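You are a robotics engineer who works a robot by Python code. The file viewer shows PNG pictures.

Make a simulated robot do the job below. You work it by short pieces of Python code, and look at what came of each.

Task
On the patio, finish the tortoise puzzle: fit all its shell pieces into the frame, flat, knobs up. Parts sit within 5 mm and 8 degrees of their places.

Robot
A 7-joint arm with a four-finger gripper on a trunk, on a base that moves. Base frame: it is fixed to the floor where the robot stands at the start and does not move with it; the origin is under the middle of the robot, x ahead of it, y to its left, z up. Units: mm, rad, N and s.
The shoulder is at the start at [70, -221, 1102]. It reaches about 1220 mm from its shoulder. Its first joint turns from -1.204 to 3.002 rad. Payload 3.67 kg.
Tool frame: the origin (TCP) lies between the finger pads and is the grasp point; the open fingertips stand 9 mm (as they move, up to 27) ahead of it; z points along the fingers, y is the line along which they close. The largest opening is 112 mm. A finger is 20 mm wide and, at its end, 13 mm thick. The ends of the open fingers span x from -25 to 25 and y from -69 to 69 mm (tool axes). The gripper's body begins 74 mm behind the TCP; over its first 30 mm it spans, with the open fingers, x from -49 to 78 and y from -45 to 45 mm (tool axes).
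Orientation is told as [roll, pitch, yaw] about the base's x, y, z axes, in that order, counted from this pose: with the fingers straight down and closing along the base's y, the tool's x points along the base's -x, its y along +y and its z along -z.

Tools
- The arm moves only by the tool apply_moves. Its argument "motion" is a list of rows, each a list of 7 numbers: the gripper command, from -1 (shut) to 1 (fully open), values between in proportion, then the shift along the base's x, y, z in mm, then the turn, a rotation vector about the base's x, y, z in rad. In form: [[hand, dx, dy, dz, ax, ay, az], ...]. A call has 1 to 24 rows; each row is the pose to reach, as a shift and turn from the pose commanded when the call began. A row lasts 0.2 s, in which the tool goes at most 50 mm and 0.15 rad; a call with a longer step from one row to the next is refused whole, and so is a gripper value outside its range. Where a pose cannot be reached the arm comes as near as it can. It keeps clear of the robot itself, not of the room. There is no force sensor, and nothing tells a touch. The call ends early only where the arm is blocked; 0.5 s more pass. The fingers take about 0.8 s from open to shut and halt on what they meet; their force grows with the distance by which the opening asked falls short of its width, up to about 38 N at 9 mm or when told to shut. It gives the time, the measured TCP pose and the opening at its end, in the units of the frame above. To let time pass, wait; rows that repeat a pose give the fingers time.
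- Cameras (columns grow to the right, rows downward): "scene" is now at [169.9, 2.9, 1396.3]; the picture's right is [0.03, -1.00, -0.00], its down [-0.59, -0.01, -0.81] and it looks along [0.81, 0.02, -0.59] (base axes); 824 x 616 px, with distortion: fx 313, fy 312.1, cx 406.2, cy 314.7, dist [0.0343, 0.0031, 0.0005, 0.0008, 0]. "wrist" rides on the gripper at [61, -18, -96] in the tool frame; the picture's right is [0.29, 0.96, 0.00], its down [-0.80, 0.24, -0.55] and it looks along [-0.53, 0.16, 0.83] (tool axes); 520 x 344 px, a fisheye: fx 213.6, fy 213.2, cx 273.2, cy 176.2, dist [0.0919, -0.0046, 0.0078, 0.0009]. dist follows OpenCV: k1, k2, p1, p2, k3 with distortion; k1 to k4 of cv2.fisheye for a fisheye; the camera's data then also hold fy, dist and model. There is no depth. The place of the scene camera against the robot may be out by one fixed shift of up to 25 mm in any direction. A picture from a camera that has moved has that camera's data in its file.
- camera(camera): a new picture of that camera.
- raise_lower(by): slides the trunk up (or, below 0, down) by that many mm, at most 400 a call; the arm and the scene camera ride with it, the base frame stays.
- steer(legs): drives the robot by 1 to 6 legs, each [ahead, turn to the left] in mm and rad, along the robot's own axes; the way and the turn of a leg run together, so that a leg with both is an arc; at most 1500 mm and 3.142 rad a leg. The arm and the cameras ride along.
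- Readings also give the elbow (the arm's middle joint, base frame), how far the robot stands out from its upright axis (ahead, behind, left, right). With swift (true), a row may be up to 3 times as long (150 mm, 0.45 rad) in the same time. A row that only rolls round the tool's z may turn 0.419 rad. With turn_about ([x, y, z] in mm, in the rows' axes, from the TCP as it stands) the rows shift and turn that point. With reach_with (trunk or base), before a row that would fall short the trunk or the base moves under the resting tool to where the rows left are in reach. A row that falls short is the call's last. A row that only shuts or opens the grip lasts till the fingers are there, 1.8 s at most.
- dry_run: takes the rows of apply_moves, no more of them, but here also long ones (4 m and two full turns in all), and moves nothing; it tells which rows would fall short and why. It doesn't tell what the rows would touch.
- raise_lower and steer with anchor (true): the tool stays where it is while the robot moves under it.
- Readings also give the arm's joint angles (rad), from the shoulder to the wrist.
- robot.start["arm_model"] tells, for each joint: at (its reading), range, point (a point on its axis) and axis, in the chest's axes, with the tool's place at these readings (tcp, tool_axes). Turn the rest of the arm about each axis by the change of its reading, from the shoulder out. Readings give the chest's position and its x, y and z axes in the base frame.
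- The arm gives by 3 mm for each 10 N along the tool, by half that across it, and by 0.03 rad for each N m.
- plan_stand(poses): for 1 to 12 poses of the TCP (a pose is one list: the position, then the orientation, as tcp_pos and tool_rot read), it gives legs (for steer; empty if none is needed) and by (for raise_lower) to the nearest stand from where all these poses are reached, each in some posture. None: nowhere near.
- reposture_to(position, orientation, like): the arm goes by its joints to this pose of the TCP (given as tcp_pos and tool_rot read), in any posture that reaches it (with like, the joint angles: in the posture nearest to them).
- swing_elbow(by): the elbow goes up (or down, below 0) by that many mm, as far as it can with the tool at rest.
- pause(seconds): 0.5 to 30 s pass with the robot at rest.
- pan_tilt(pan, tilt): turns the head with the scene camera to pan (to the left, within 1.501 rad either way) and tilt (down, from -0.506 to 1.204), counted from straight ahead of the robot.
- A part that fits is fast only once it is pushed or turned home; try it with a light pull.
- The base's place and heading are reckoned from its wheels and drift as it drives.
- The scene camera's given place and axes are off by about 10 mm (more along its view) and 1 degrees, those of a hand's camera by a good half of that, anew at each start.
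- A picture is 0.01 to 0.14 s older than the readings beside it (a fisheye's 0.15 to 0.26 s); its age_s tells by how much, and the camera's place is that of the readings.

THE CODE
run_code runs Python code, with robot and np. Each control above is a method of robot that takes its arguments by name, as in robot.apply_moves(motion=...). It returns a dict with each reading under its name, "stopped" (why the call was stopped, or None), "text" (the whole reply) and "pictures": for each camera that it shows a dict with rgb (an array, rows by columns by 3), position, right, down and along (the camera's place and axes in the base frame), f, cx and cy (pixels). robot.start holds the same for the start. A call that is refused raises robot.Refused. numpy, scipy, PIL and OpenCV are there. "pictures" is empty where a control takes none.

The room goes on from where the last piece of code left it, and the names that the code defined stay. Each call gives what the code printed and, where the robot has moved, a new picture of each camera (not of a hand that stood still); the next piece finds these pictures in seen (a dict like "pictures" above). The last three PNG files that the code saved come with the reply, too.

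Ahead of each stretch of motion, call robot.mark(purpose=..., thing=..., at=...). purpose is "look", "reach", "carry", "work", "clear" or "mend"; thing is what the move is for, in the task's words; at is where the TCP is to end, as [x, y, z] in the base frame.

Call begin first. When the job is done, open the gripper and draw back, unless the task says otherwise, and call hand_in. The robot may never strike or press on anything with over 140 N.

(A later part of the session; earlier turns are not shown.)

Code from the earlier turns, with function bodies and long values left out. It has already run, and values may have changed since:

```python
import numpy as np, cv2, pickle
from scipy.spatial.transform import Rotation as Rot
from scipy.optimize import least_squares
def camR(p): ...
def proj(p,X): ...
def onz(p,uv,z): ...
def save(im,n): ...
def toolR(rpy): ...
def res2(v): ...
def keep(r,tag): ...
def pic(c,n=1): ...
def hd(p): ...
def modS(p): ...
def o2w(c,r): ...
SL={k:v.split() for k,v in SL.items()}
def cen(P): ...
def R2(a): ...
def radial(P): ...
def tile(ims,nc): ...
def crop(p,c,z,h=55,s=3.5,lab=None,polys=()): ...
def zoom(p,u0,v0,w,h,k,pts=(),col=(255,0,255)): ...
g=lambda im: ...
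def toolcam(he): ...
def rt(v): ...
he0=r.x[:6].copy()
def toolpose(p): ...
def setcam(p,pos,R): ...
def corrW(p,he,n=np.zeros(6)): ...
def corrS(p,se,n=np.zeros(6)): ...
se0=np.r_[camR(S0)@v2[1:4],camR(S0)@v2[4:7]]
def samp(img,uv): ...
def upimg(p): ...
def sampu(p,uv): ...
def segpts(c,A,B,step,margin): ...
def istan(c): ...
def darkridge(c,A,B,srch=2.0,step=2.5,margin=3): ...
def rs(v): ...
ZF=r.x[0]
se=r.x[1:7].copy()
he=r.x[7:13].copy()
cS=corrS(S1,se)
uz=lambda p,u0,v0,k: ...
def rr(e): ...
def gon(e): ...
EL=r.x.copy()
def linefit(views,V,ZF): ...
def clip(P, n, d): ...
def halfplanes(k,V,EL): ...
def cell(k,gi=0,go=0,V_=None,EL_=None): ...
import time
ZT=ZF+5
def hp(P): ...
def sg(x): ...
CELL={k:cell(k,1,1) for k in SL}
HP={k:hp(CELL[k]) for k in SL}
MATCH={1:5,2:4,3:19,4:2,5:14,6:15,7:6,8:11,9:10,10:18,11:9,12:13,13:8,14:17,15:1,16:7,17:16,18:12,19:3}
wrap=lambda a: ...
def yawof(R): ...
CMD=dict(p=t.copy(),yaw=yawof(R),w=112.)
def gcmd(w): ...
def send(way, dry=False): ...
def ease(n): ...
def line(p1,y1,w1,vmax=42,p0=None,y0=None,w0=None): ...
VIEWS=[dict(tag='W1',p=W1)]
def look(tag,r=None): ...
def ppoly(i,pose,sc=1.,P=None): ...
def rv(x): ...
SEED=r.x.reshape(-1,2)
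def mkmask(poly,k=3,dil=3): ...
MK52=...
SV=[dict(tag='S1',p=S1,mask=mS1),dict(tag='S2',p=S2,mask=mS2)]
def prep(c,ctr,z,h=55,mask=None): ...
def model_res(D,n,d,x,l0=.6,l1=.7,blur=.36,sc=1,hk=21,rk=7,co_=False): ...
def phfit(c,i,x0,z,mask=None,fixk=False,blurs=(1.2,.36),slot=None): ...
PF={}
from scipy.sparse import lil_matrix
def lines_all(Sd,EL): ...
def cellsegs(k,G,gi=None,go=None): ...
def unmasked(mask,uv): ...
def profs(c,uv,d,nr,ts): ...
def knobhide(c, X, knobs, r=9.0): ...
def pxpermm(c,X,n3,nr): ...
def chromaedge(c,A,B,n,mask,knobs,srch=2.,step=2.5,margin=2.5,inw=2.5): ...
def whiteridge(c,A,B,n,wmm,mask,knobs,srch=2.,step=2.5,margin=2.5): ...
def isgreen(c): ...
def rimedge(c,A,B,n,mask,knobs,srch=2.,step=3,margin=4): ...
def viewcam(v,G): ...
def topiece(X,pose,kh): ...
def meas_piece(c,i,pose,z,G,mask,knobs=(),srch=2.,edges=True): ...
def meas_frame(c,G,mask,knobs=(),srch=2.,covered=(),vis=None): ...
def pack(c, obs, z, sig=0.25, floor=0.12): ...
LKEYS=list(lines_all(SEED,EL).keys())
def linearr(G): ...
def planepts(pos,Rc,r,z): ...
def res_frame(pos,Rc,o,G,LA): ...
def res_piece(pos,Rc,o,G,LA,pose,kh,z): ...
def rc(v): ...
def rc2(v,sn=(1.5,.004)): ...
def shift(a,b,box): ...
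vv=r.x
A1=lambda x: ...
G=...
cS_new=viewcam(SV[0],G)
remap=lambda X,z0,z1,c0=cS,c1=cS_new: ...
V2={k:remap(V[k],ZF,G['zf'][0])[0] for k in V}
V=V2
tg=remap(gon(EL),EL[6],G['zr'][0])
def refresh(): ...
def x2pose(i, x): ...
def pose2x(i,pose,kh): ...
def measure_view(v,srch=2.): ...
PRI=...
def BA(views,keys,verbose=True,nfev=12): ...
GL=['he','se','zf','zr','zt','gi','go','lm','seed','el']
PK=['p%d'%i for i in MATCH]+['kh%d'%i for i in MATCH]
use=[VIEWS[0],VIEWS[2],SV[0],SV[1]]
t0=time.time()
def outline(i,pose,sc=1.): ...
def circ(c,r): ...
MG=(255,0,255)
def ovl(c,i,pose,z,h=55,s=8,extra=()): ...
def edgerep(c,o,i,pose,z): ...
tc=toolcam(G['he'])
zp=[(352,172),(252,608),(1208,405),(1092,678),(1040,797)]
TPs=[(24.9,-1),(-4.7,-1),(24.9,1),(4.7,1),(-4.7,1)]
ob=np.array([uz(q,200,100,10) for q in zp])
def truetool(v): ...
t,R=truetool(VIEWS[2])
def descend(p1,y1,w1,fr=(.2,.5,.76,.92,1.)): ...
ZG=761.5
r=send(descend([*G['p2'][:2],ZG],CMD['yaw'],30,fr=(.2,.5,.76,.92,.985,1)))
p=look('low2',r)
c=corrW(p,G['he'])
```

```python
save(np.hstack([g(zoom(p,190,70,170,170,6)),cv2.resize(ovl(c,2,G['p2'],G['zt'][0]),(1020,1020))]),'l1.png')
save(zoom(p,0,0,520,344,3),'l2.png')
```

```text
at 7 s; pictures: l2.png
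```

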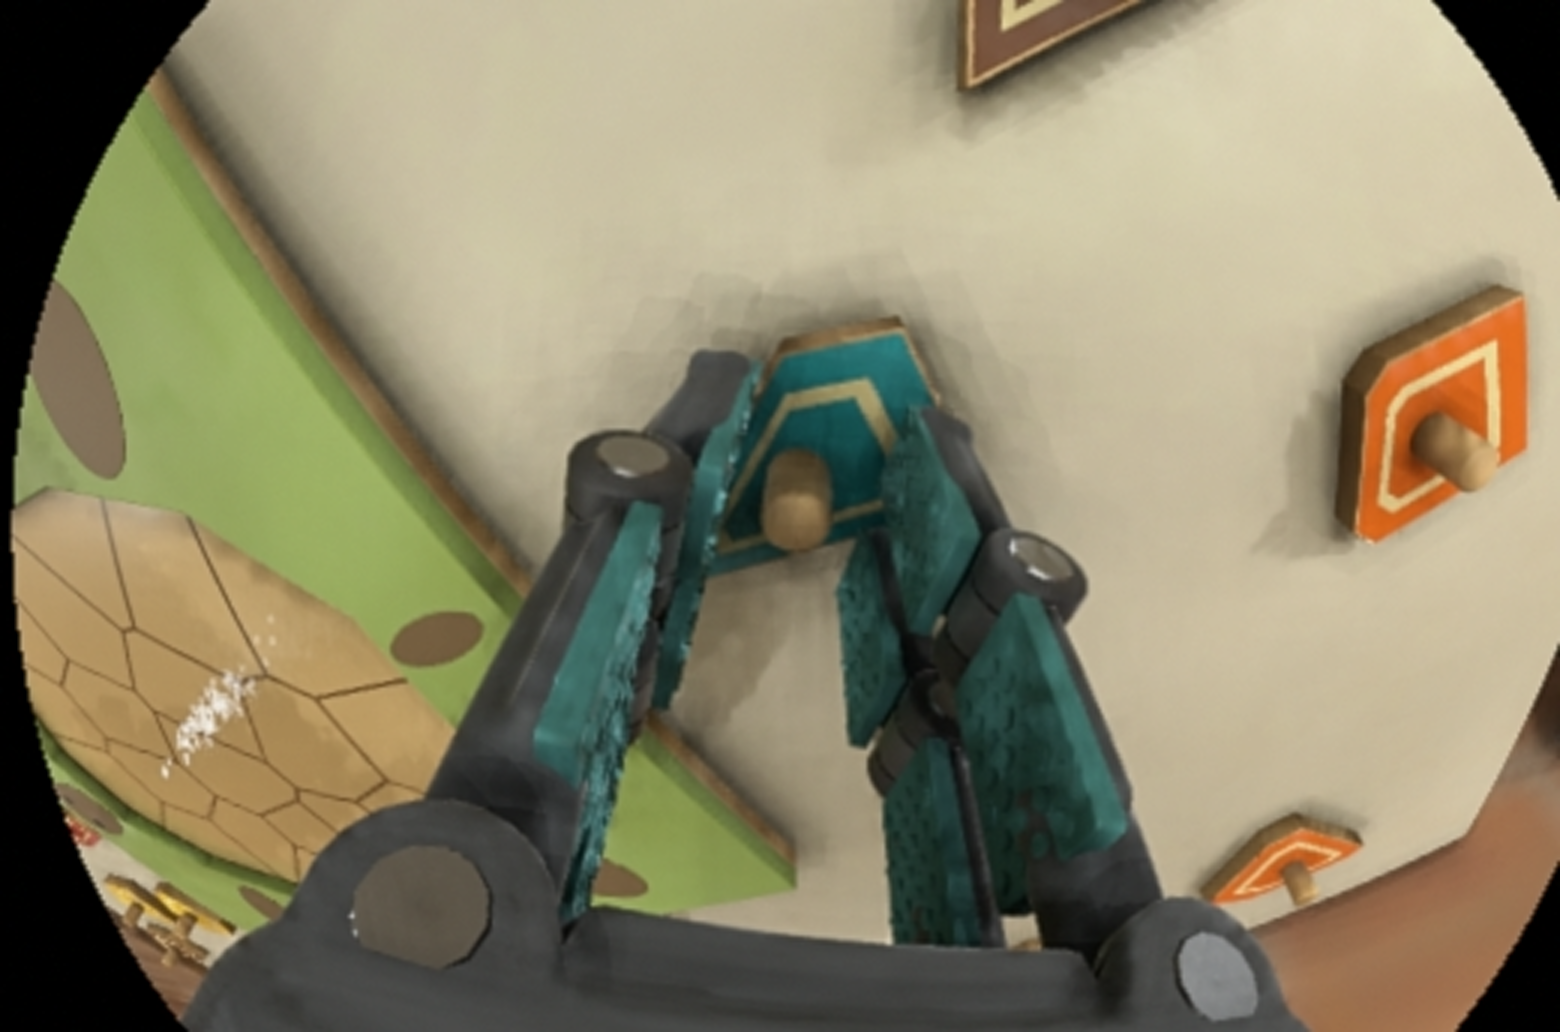

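```python
MK30=mkmask([(693,350),(762,355),(745,440),(708,590),(672,705),(650,715),(585,910),(885,935),(885,800),(866,780),(866,745),(848,745),(836,590),(858,535),(885,530),(884,470),(912,403),(968,422),(1008,530),(1060,538),(1090,590),(1070,625),(1165,895),(1250,930),(1300,1032),(190,1032),(230,960),(275,920),(320,850),(425,800),(470,690),(563,520),(567,455),(600,430),(645,428),(685,375)],dil=2)
v_=VIEWS[3];v_.update(mask=MK30,sn=(.8,.002),pieces=[1,2,3,5]);VIEWS[2]['sn']=(.8,.002)
G['n_low2']=np.r_[0.6,-1.5,0,0,0,0];use=[VIEWS[0],VIEWS[2],v_,SV[0],SV[1]]
for it in range(3):
    measure_view(v_,3 if it==0 else 1.5);BA(use,GL+PK,verbose=2 if it==2 else 0)
for v_ in VIEWS[2:4]:
    t,R=truetool(v_);print(t,'knob in tool',R.T@(np.r_[G['p2'][:2],G['zt']]-t))
c=viewcam(VIEWS[3],G);save(ovl(c,2,G['p2'],G['zt'][0]),'a.png')
```

```text
cost 155 3052 it 1
he [ 5.0912  2.5543  5.6181 -0.0017  0.0022  0.0043] +- [0.9044 0.8999 0.9809 0.0015 0.0016 0.0032]
se [15.2244  5.1258 13.447  -0.0033  0.0194 -0.0173] +- [2.3569 2.0165 2.2366 0.0023 0.0032 0.0023]
zf [729.7569] +- [1.3176]
zr [738.3129] +- [1.3128]
zt [729.5968] +- [1.3143]
gi [1.4103] +- [0.0908]
go [0.934] +- [0.3829]
lm [0.6444] +- [0.0022]
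el [842.4695 -67.0806 123.3402 166.6554   0.2205   0.3073] +- [1.0442 1.0795 0.4652 0.5962 0.0045 0.0058]
n_W1 [-6.814  -0.7147 -0.4304 -0.0018  0.0016 -0.0022] +- [0.8892 0.8499 0.9244 0.0019 0.0021 0.0014]
n_hover2b [-0.3908  0.688  -0.374   0.0003 -0.      0.0001] +- [0.5518 0.5535 0.5754 0.0014 0.0015 0.0014]
n_low2 [ 0.7248 -0.7051  0.4179 -0.0003 -0.0001  0.0005] +- [0.5489 0.5512 0.5816 0.0014 0.0014 0.0014]
n_S1 [ 0.1218  0.0497 -0.0955 -0.0001  0.0001  0.0001] +- [0.9222 0.8692 0.6563 0.001  0.0014 0.0008]
n_S2 [ 0.0023  0.0062 -0.0029  0.      0.     -0.    ] +- [0.2985 0.2985 0.2984 0.0005 0.0005 0.0005]
W1 frame 306 0.13; W1 P1 37 0.36; W1 P2 44 0.37; W1 P3 46 0.27; W1 P4 35 0.35; W1 P5 28 0.63; W1 P6 13 0.35; W1 P7 14 0.61; hover2b frame 256 0.20; hover2b P1 25 0.15; hover2b P2 93 0.20; hover2b P3 88 0.14; hover2b P5 32 0.29; hover2b P7 18 0.54; low2 frame 272 0.19; low2 P1 12 0.03; low2 P2 51 0.07; low2 P3 97 0.09; low2 P5 33 0.26; S1 frame 337 0.18; S1 P1 29 0.15; S1 P2 22 0.21; S1 P3 50 0.37; S1 P4 25 0.47; S1 P7 13 0.74; S1 P8 18 0.65; S1 P9 11 0.43; S1 P10 11 0.26; S1 P11 17 0.49; S1 P12 9 0.60; S1 P13 26 0.79; S1 P14 10 0.44; S1 P15 21 0.67; S1 P16 39 0.46; S1 P17 32 0.38; S1 P18 46 0.17; S1 P19 44 0.21; S2 frame 337 0.18; S2 P1 31 0.12; S2 P2 21 0.28; S2 P3 42 0.32; S2 P6 12 0.73; S2 P7 13 0.72; S2 P8 18 0.56; S2 P9 11 0.39; S2 P10 12 0.43; S2 P11 17 0.45; S2 P14 9 0.37; S2 P16 39 0.39; S2 P18 43 0.15
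[788.73493343 225.67278703 836.64760643] knob in tool [  1.20275937  -9.3140384  107.0635027 ]
[783.4510284  219.22260758 761.49731134] knob in tool [ 0.07831655 -1.17182543 31.90140958]
at 7 s; pictures: a.png
```

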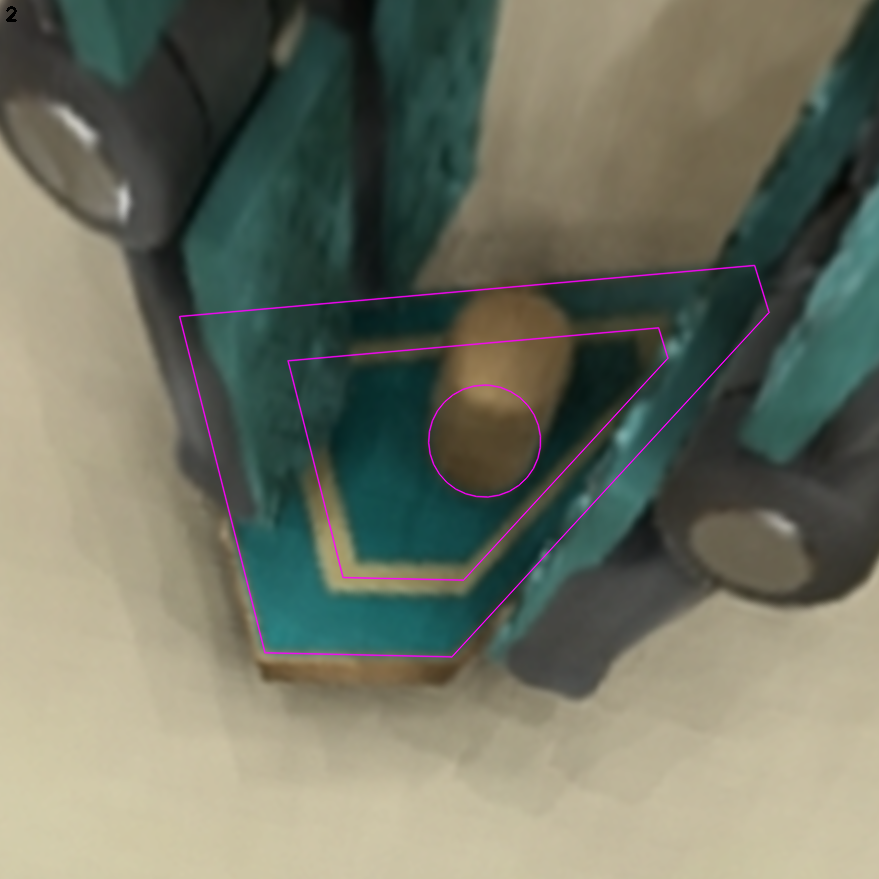

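```python
t,R=truetool(VIEWS[3]);d=np.r_[G['p2'][:2]-t[:2],-1.];p1=CMD['p']+d
r=send([(p1,CMD['yaw'],22),(p1,CMD['yaw'],2)]);print(r['text'])
p=look('grip2',r)
c=corrW(p,G['he'])
save(np.hstack([g(zoom(p,190,70,160,160,6)),cv2.resize(ovl(c,2,G['p2'],G['zt'][0]),(960,960))]),'a.png');save(zoom(p,0,0,520,344,3),'b.png')
```

```text
t: 7.9
tcp_pos: [782.9, 217.9, 760.4]
tool_rot: [-0.001, 0.002, -0.52]
gripper_width: 8.3
joint angles: [2.318, -0.314, 0.627, 2.0, -0.731, -0.398, 1.946]
elbow: [730.2, 8.7, 1411.1]
joints allow a turn about the tool's z of: [0.0, -5.411]
trunk travel left (down, up): [-550.0, 290.0]
robot x, y, heading: [280.0, 11.7, 0.089]
stands out: [576.0, 280.0, 300.0, 306.0]
chest position: [279.6, 12.6, 1104.4]
chest axes: [[0.9961, 0.0887, -0.0002], [-0.0887, 0.9961, 0.0001], [0.0002, 0.0, 1.0]]
head pan, tilt: [0.026, 0.632]
grip2 tcp(cam) [782.97 217.88 760.65] err [0.34 1.05 0.15] rpy [ 0.0016  0.0014 -0.5221] yawerr 0.0015 ([782.9, 217.9, 760.4], 8.3, [2.318, -0.314, 0.627, 2.0, -0.731, -0.398, 1.946], [279.6, 12.6, 1104.4])
at 8 s; pictures: scene, wrist, a.png, b.png
```

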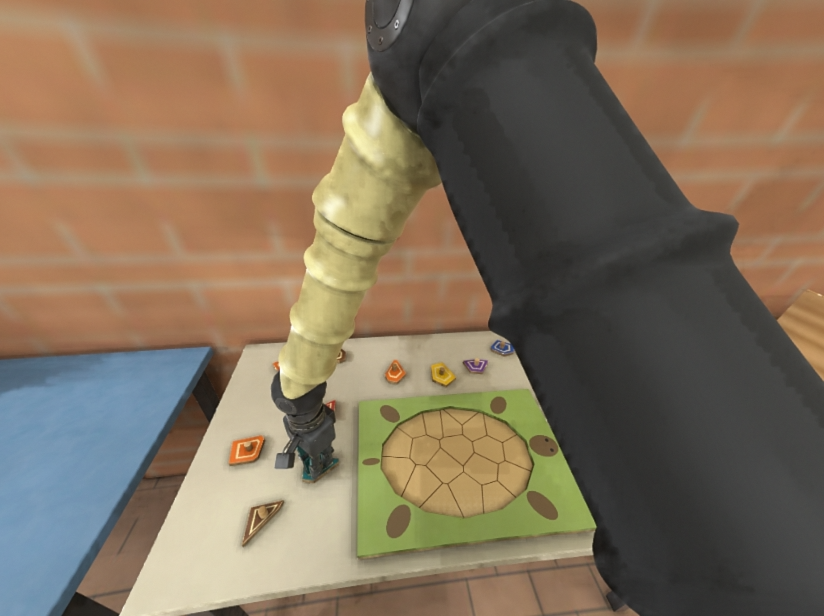

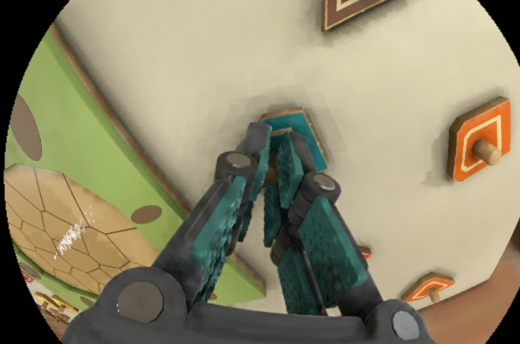

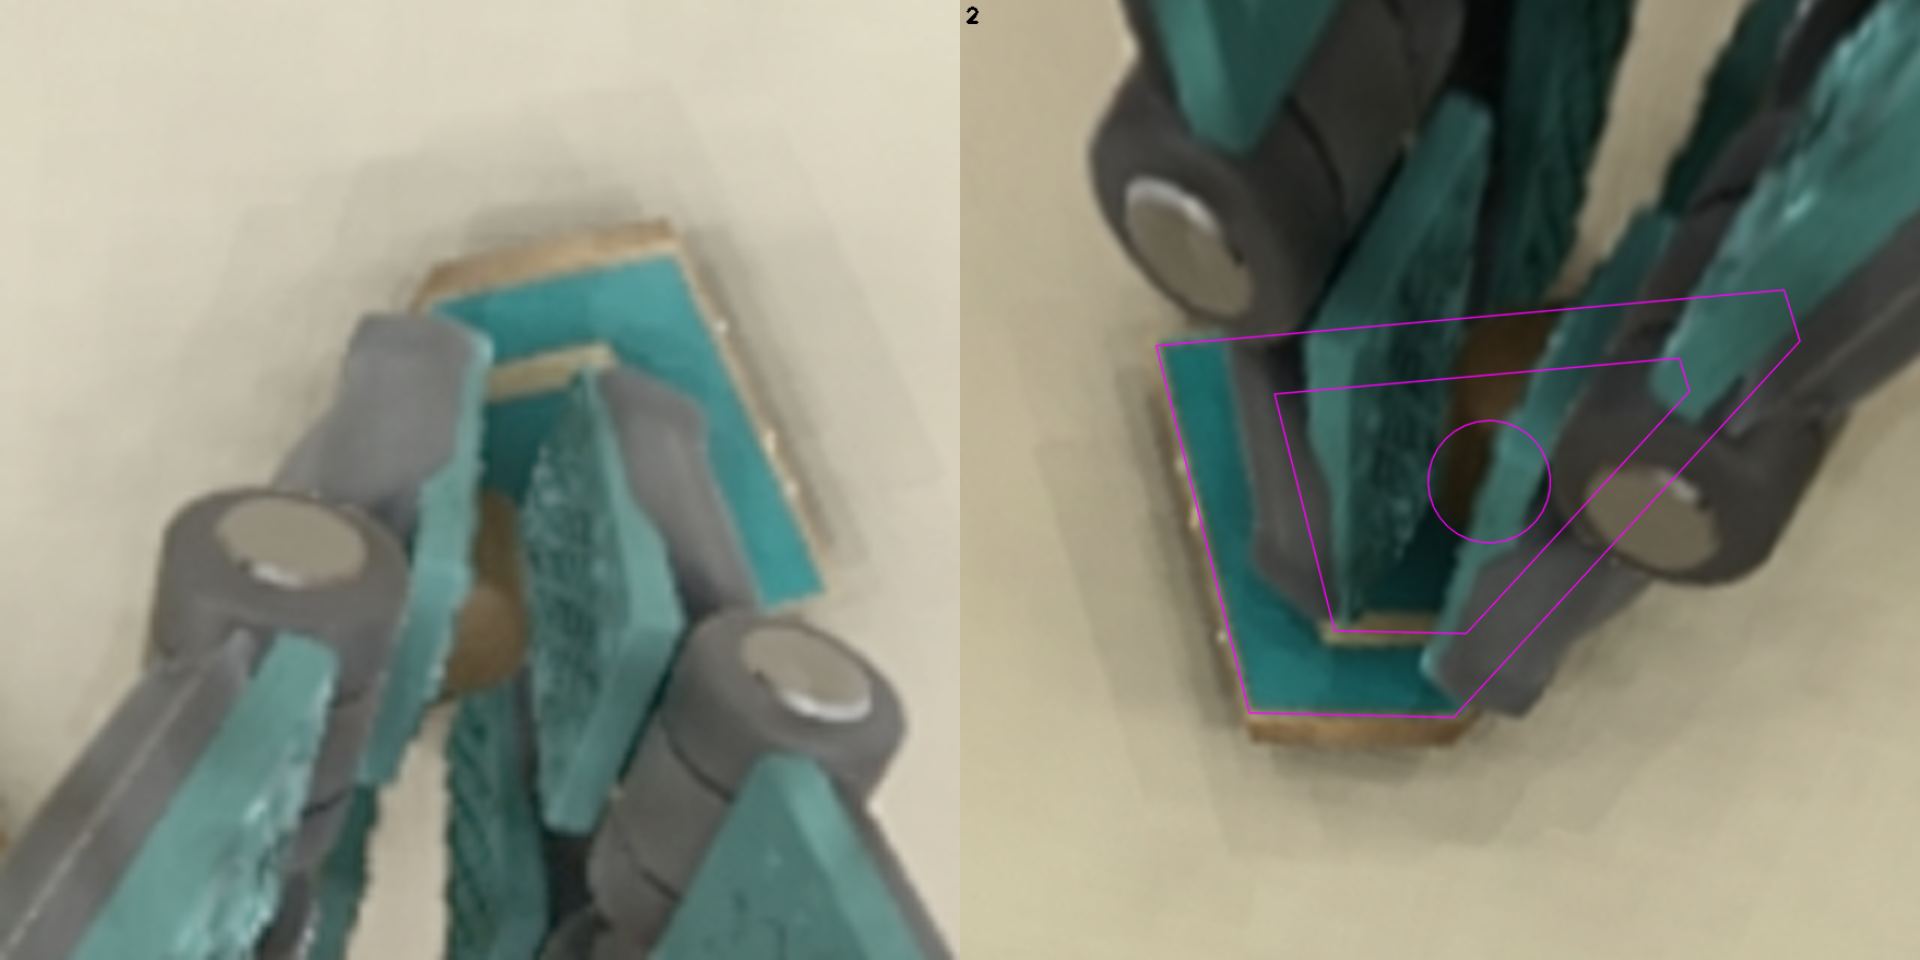

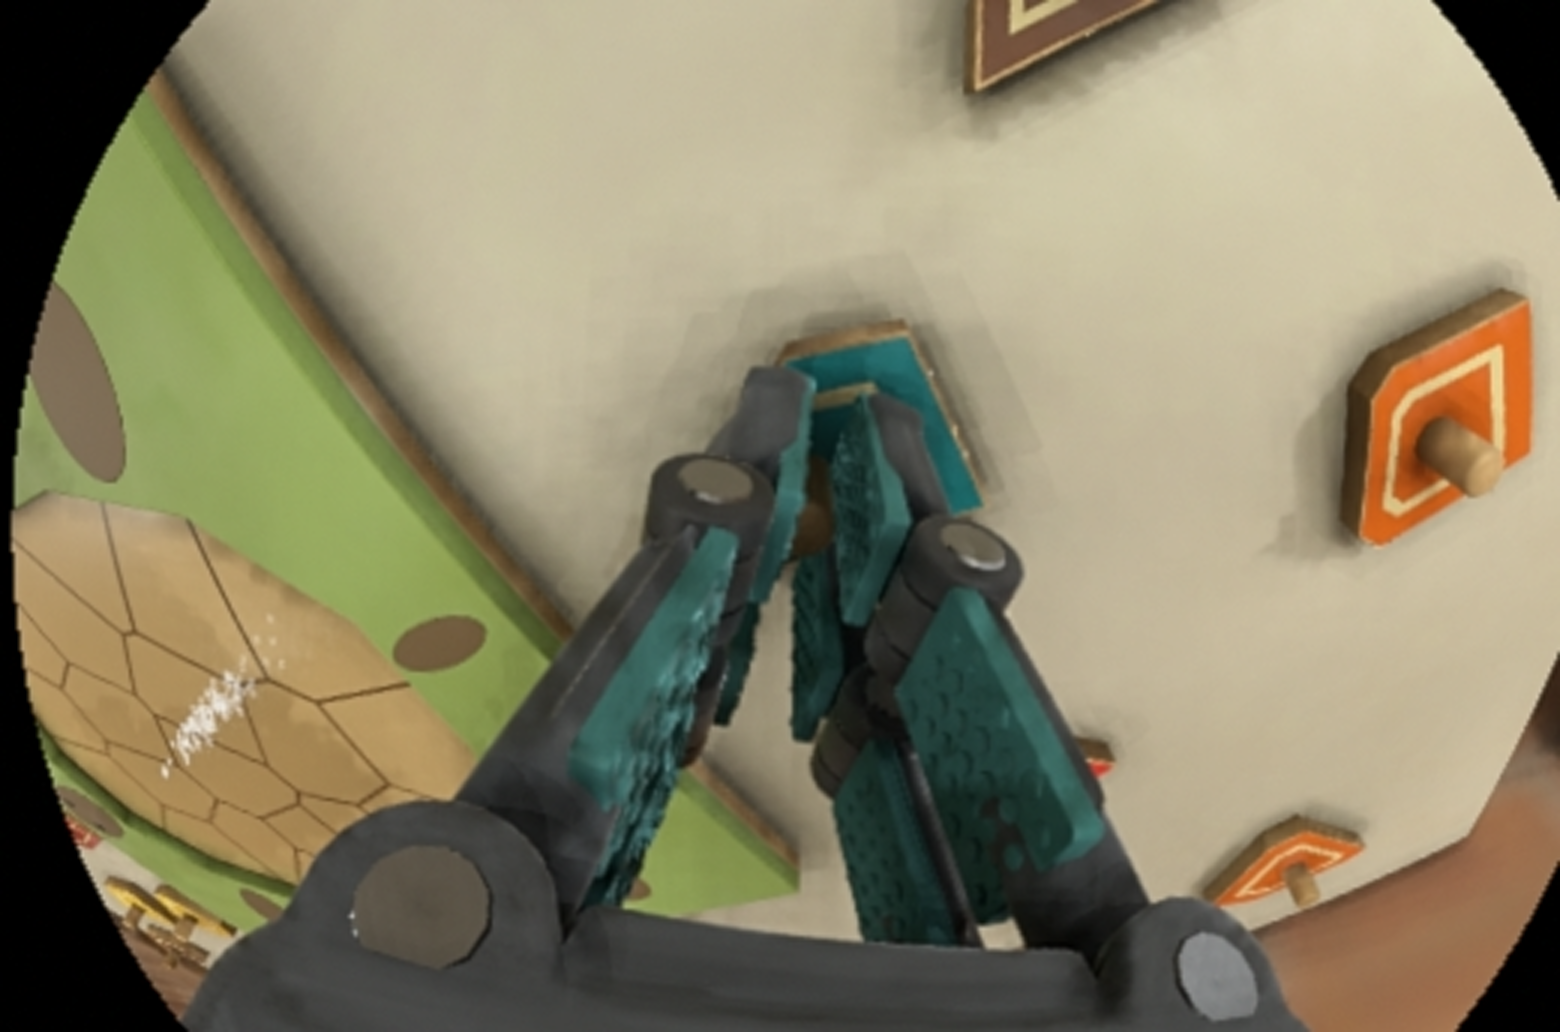

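```python
MK8=mkmask([(748,367),(790,366),(815,380),(811,450),(835,450),(862,393),(890,393),(922,412),(952,508),(1000,520),(1025,565),(1012,610),(1105,800),(1150,900),(1250,930),(1300,1032),(190,1032),(230,960),(275,920),(320,850),(455,795),(560,650),(643,545),(650,475),(680,452),(705,448),(735,410)],dil=1)
v_=VIEWS[4];v_.update(mask=MK8,sn=(.8,.002),pieces=[1,3,5]);G['n_grip2']=np.zeros(6);use=[VIEWS[0],VIEWS[2],VIEWS[3],v_,SV[0],SV[1]]
for it in range(2):
    measure_view(v_,3 if it==0 else 1.5);BA(use,GL+PK,verbose=0)
print(truetool(v_)[0],CMD['p'],G['zt'],G['zf'],G['gi'],G['go'])
def fitpiece(c,i,pose0,z,mask,prior=(3,3,.1),srchs=(3,1.5),knobs=(),fitz=None):
    x=np.r_[pose0,z];LA=linearr(G);pos,Rc=c['position'],camR(c);x0=x.copy();sp=np.r_[prior,fitz or 1e-3]
    for sr in srchs:
        o=pack(c,meas_piece(c,i,x[:3],x[3],G,mask,knobs,srch=sr),x[3])
        if o is None: return x,None,np.array(sp)
        r=least_squares(lambda y:np.r_[res_piece(pos,Rc,o,G,LA,y[:3],G['kh%d'%i],y[3])*o['w'],(y-x0)/sp],x,loss='cauchy',f_scale=1.2,x_scale=[1,1,.03,1]);x=r.x
    return x,o,np.sqrt(np.diag(np.linalg.inv(r.jac.T@r.jac)))
c=viewcam(v_,G);x,o,sd=fitpiece(c,2,G['p2'],G['zt'][0],MK8);print(x,G['p2'],sd);edgerep(c,o,2,x[:3],x[3])
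t,R=truetool(v_);print('knob in tool',R.T@(np.r_[x[:2],x[3]]-t))
def slotol(i,pose,gg=0): return topiece(cellsegs(MATCH[i],G,gg,gg)[0],pose,G['kh%d'%i])
CY=(0,255,255)
c3=viewcam(VIEWS[2],G)
save(tile([crop(c,[680,270][:2] if 0 else outline(1,G['p1'])[np.argmax(outline(1,G['p1'])[:,0])]-[14,-8],G['zt'][0],h=22,s=20,polys=[(slotol(1,G['p1']),CY)]),crop(c,x[:2]+[-18,18],G['zt'][0],h=22,s=20,polys=[(slotol(2,x[:3]),CY)])],2),'a.png')
save(crop(c3,cen(outline(2,G['p2']))[0],G['zt'][0],h=45,s=16,polys=[(slotol(2,G['p2']),CY)]),'b.png')
```

```text
[782.72940859 218.03958242 760.47850261] [782.63330005 216.83246689 760.5       ] [729.81694425] [729.99165044] [1.41917586] [0.85536386]
[782.46906253 217.81952372   4.68543122 729.81694375] [782.69185059 218.09532811   4.68447899] [0.12065462 0.0835455  0.00634827 0.001     ]
2 [('e', (4, 16), 22, 0.01), ('e', (4, 6), 12, -0.04), ('w', (4, 6), 4, 0.18)]
knob in tool [ 0.06447787 -0.33234535 30.66158487]
at 8 s; pictures: a.png, b.png
```

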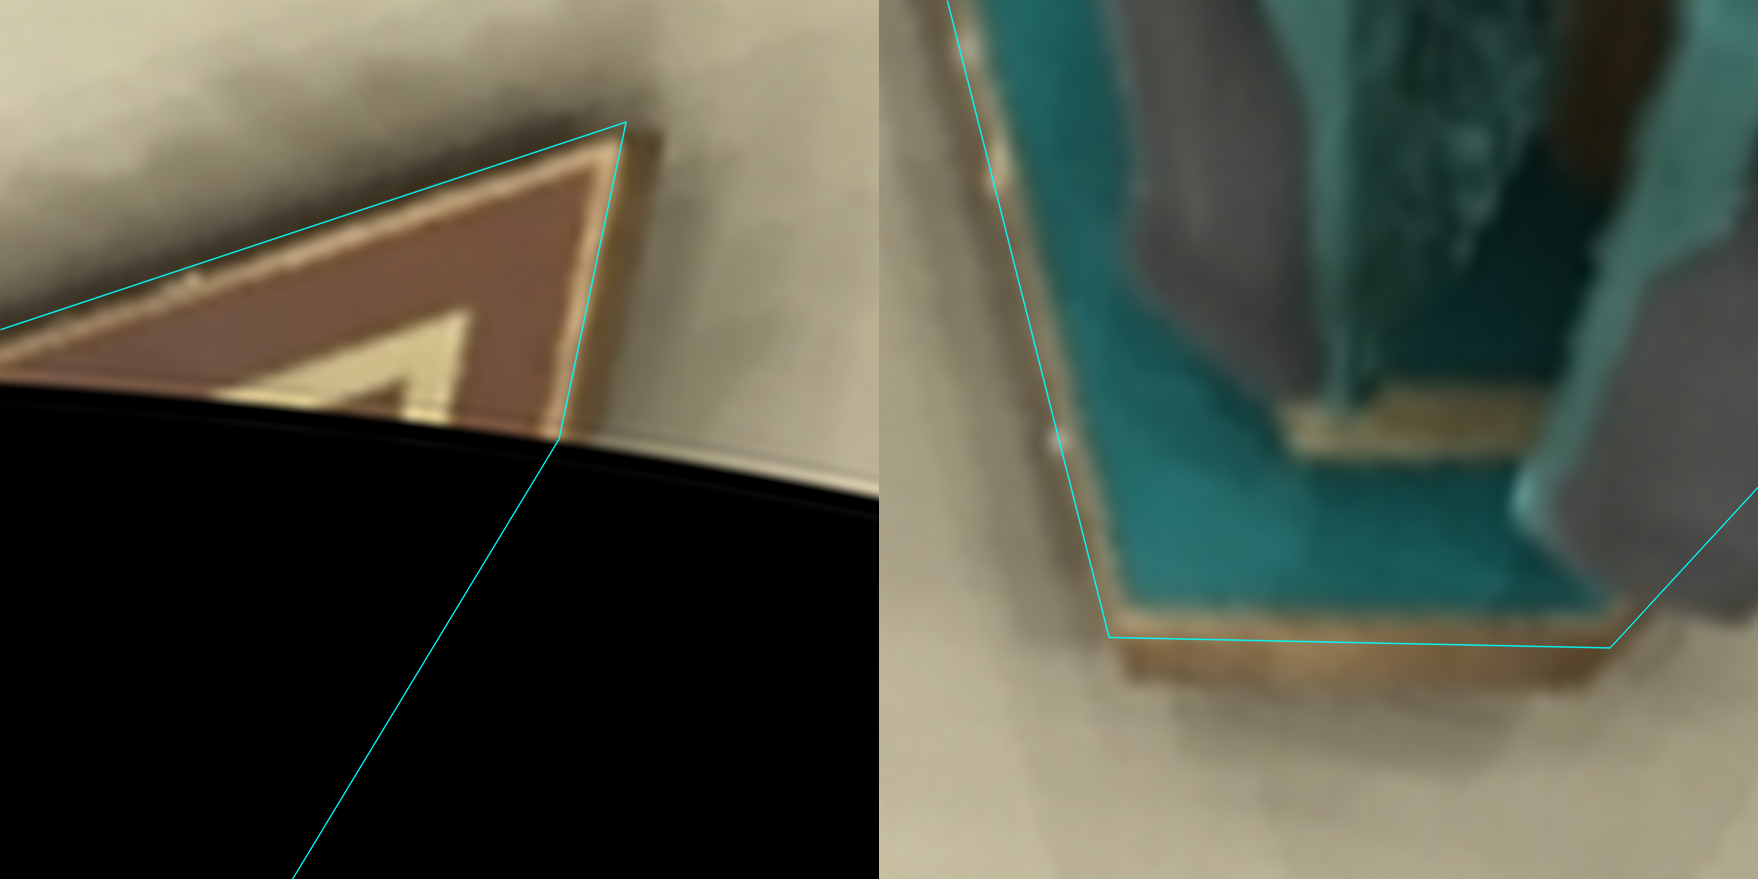

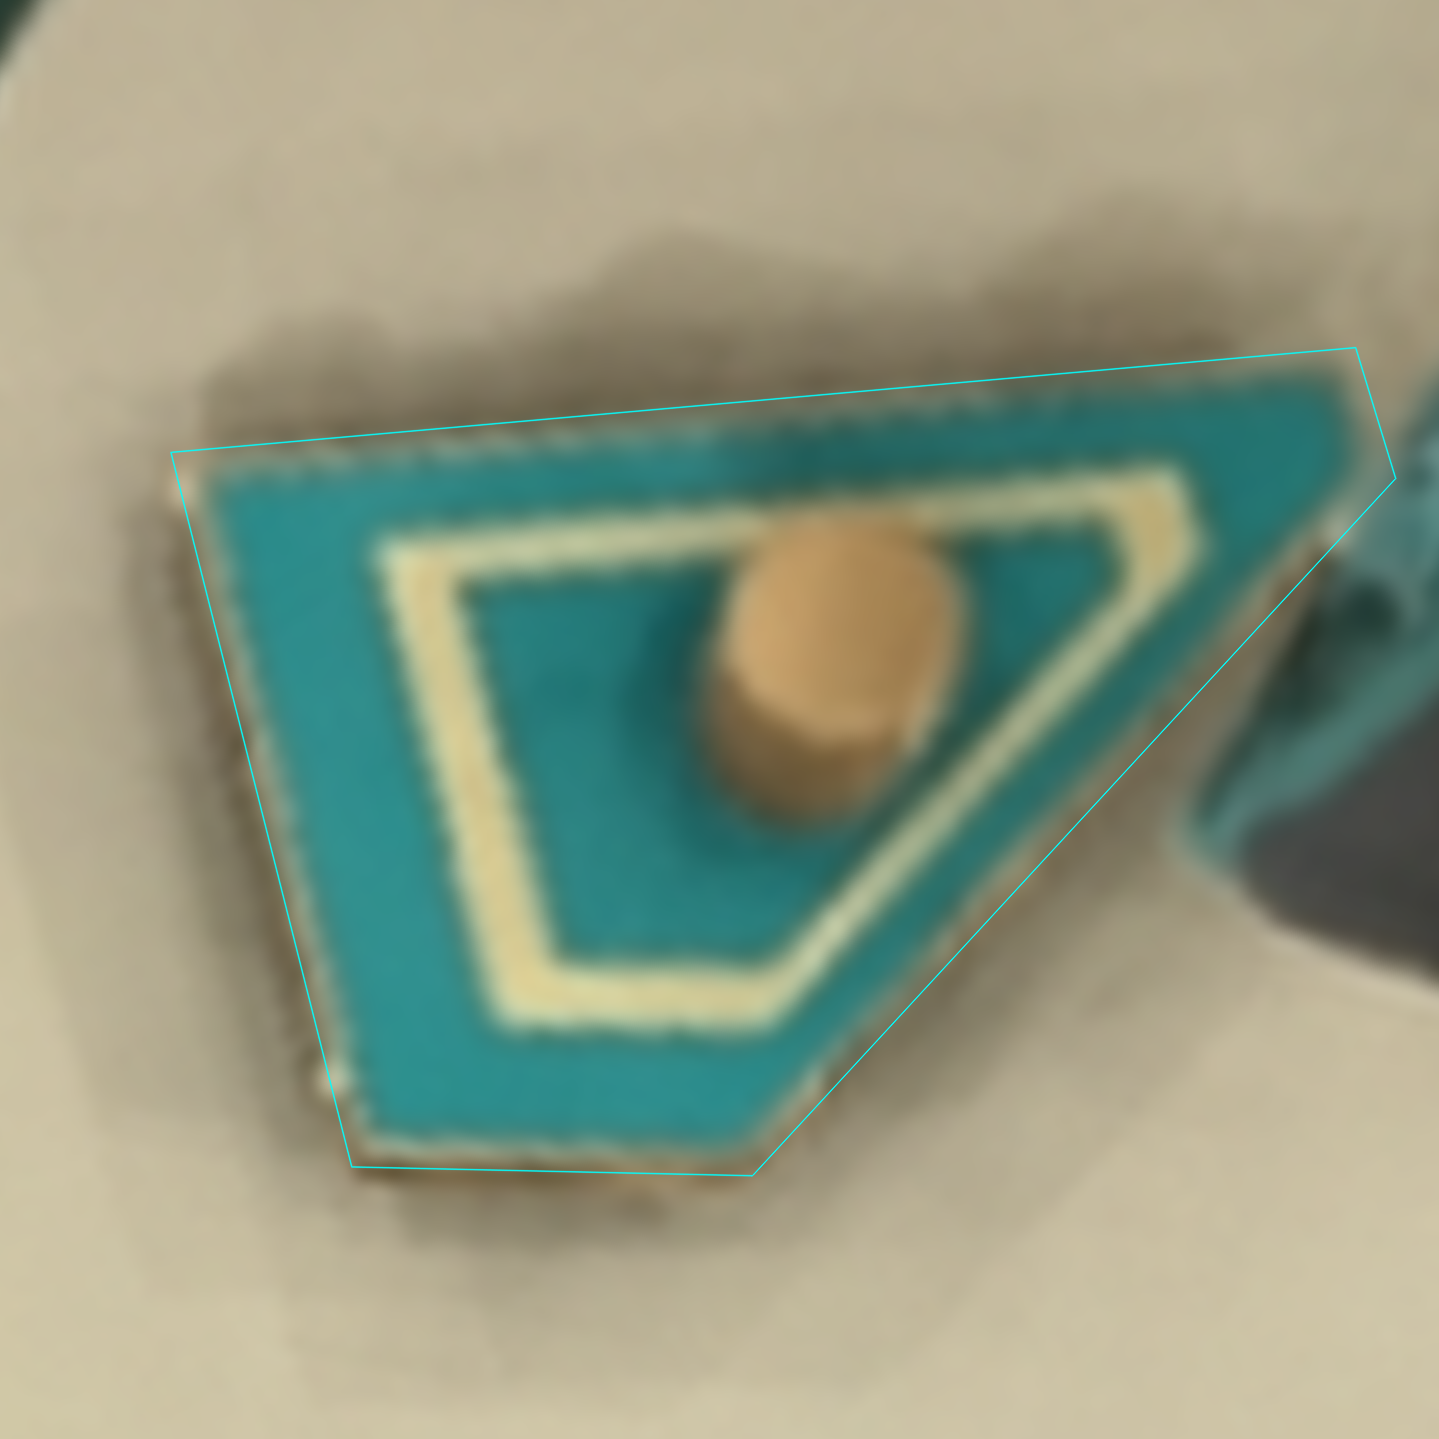

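```python
def wallprof(c,A,B,zs):
    t=np.linspace(.25,.75,30);X=np.array([[np.r_[A+(B-A)*u,z] for u in t] for z in zs]);return sampu(c,proj(c,X)).mean(1)
c=viewcam(VIEWS[4],G);zt=G['zt'][0];zs=np.arange(3,-14,-.5)
P=slotol(3,G['p3'],.6)
for A,B in zip(P,np.roll(P,-1,0)):
    d=B-A;n=np.array([d[1],-d[0]])/np.hypot(*d);n*=np.sign(n@(A-P.mean(0)));lean=n@(c['position'][:2]-A)/(c['position'][2]-zt)
    if lean>.4 and np.hypot(*d)>12:
        pr=wallprof(c,A,B,zt+zs);print(round(lean,2),[(z,int(l)) for z,l in zip(zs.tolist(),pr.mean(1))])
save(np.hstack([zoom(VIEWS[4]['p'],435,85,85,110,10),zoom(VIEWS[4]['p'],60,20,85,110,10)]),'a.png')
```

```text
0.89 [(3.0, 105), (2.5, 106), (2.0, 107), (1.5, 111), (1.0, 116), (0.5, 117), (0.0, 108), (-0.5, 88), (-1.0, 68), (-1.5, 55), (-2.0, 49), (-2.5, 48), (-3.0, 48), (-3.5, 48), (-4.0, 47), (-4.5, 46), (-5.0, 45), (-5.5, 43), (-6.0, 42), (-6.5, 41), (-7.0, 40), (-7.5, 38), (-8.0, 37), (-8.5, 38), (-9.0, 43), (-9.5, 54), (-10.0, 67), (-10.5, 80), (-11.0, 88), (-11.5, 92), (-12.0, 93), (-12.5, 94), (-13.0, 96), (-13.5, 98)]
0.79 [(3.0, 130), (2.5, 131), (2.0, 134), (1.5, 139), (1.0, 146), (0.5, 149), (0.0, 145), (-0.5, 133), (-1.0, 117), (-1.5, 104), (-2.0, 96), (-2.5, 93), (-3.0, 92), (-3.5, 91), (-4.0, 90), (-4.5, 88), (-5.0, 86), (-5.5, 83), (-6.0, 81), (-6.5, 79), (-7.0, 77), (-7.5, 75), (-8.0, 73), (-8.5, 73), (-9.0, 76), (-9.5, 83), (-10.0, 94), (-10.5, 103), (-11.0, 110), (-11.5, 113), (-12.0, 116), (-12.5, 118), (-13.0, 121), (-13.5, 124)]
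at 8 s; pictures: a.png
```

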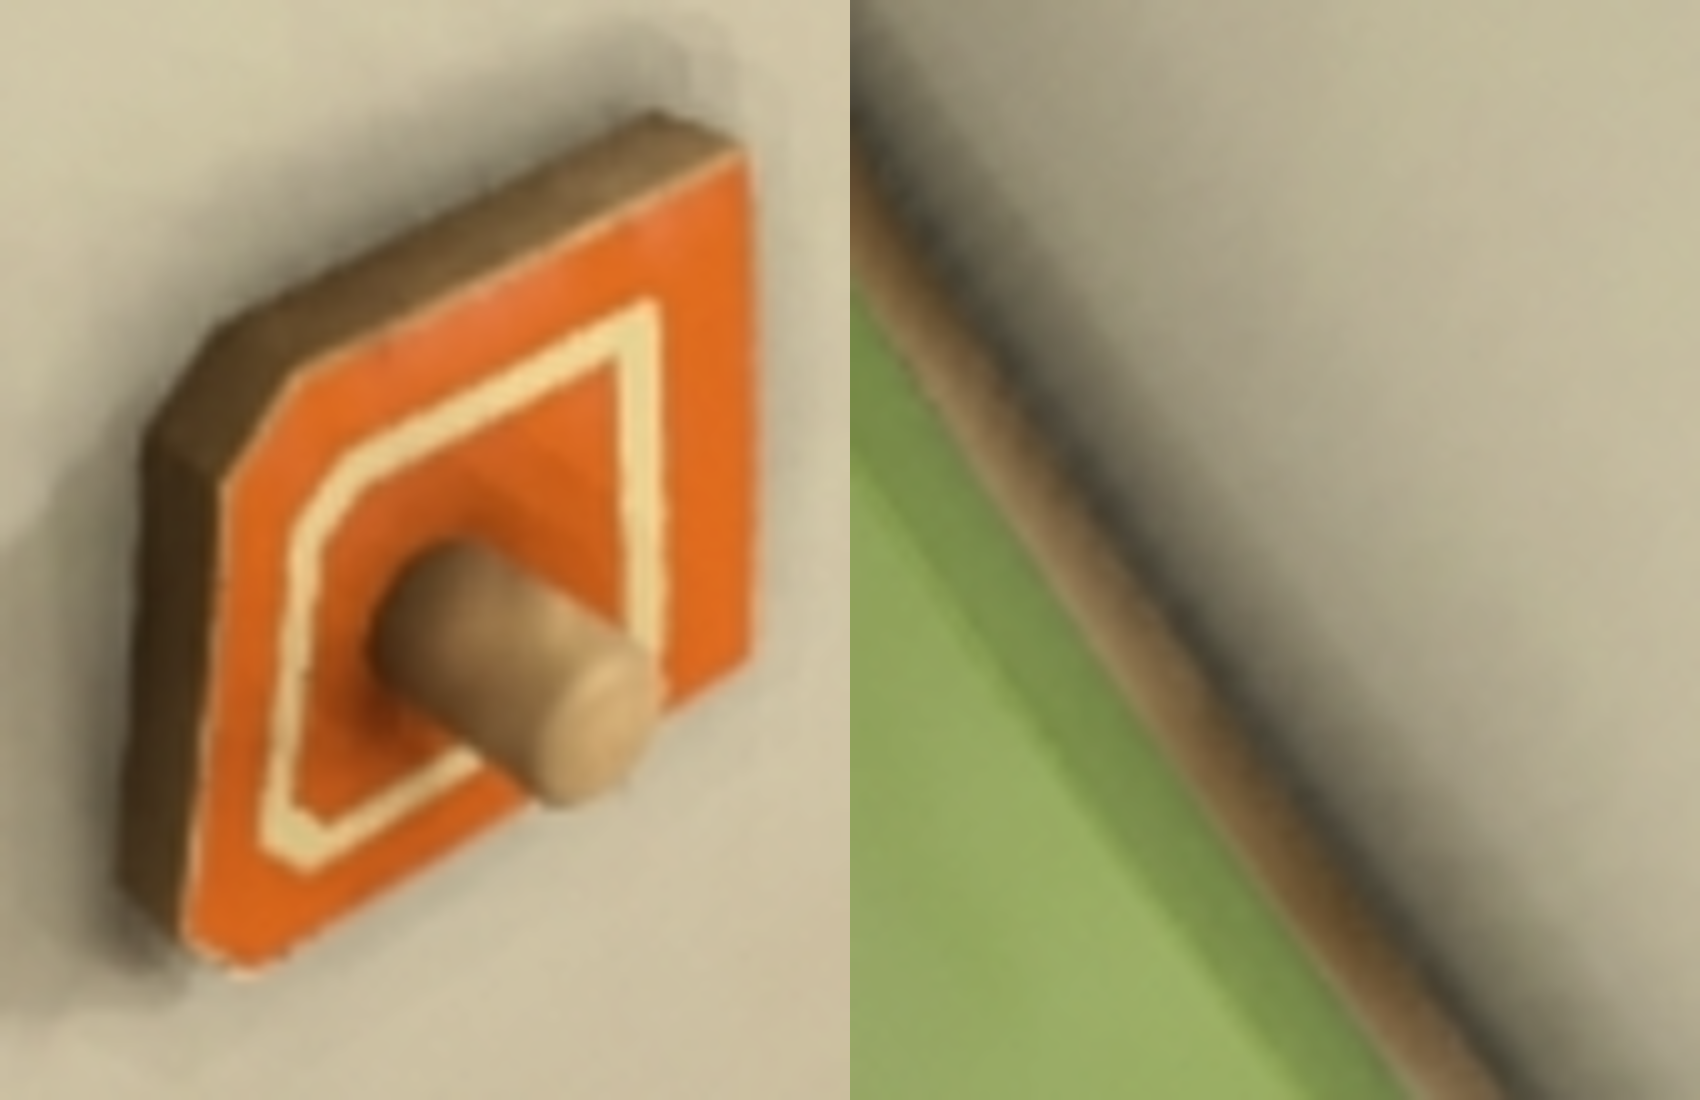

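```python
def arc(p1,y1,w1,zc,up=(.2,.6,.9,1),start=1,down=(.1,.4,.8,.97,1),tail=3,vmax=43):
    p0,y0,w0=CMD['p'],CMD['yaw'],CMD['w'];p1=np.array(p1,float)
    for n in range(4,80):
        s_=ease(n);N=start+n+tail;h=np.r_[np.zeros(start),s_,np.ones(tail)]
        u=np.r_[up,np.ones(N-len(up))];d=np.r_[np.zeros(N-len(down)),down]
        z=p0[2]+(zc-p0[2])*u+(p1[2]-zc)*d;P=np.c_[p0[:2]+np.outer(h,p1[:2]-p0[:2]),z];Y=y0+(y1-y0)*h
        st=np.linalg.norm(np.diff(np.vstack([p0,P]),axis=0),axis=1)
        if st.max()<=49.5 and np.diff(np.r_[0,h]).max()*np.linalg.norm(p1[:2]-p0[:2])<=vmax+4 and np.abs(np.diff(np.r_[y0,Y])).max()<=.148: break
    W=w0+(w1-w0)*np.clip((np.arange(N)-start+1)/3,0,1)
    return list(zip(P,Y,W))
def check(way):
    k=max(1,int(np.ceil(len(way)/23)));t=send(way[::-1][::k][::-1],True)['text']
    if 'every row is in reach' not in t: print('DRY:',t);return False
    return True
HAND={}
def sethand(i,v,x):
    t,R=truetool(v);HAND.update(i=i,k=R.T@(np.r_[x[:2],x[3]]-t),phi=wrap(x[2]-yawof(R)));print('in hand',HAND['k'].round(2),round(np.degrees(HAND['phi']),2))
sethand(2,VIEWS[4],x)
TH=9.7
def placez(): return G['zf'][0]+TH+HAND['k'][2]
def carry(i,dz=14):
    y1=CMD['yaw']+wrap(-HAND['phi']-CMD['yaw'])
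    if i in TURN and abs(y1-CMD['yaw']-TURN[i])>2: y1+=2*np.pi*np.sign(TURN[i])
    tgt=G['kh%d'%i]-(toolR([0,0,y1])@HAND['k'])[:2];way=arc([*tgt,placez()+dz],y1,CMD['w'],826)
    print('rows',len(way),'yaw',round(np.degrees(y1),1))
    if not check(way): return None
    robot.mark(purpose='carry',thing=NAME[i]+' shell piece',at=[*map(float,tgt),float(placez())])
    return send(way)
TURN={}
NAME=dict(zip(range(1,20),'brown teal orange red orange brown orange yellow purple blue teal teal brown yellow yellow red red blue purple'.split()))
r=carry(2);print(r['text']);p=look('over2',r);save(zoom(p,0,0,520,344,3),'a.png')
```

```text
in hand [ 0.06 -0.33 30.66] -61.65
rows 18 yaw 61.6
t: 11.8
tcp_pos: [924.3, -54.2, 784.0]
tool_rot: [0.001, 0.002, 1.073]
gripper_width: 8.3
joint angles: [2.168, 0.443, 0.588, 2.047, -1.279, -0.761, 0.216]
elbow: [796.2, -368.3, 1347.0]
joints allow a turn about the tool's z of: [4.189, -3.142]
trunk travel left (down, up): [-550.0, 290.0]
robot x, y, heading: [280.0, 11.7, 0.089]
stands out: [698.0, 280.0, 300.0, 518.0]
chest position: [279.9, 12.3, 1104.1]
chest axes: [[0.9961, 0.0886, -0.0004], [-0.0886, 0.9961, 0.0004], [0.0004, -0.0003, 1.0]]
head pan, tilt: [0.024, 0.632]
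over2 tcp(cam) [925.07 -55.8  783.98] err [ 1.78 -1.39 -0.37] rpy [0.0037 0.0015 1.0742] yawerr -0.0018 ([924.3, -54.2, 784.0], 8.3, [2.168, 0.443, 0.588, 2.047, -1.279, -0.761, 0.216], [279.9, 12.3, 1104.1])
at 12 s; pictures: scene, wrist, a.png
```

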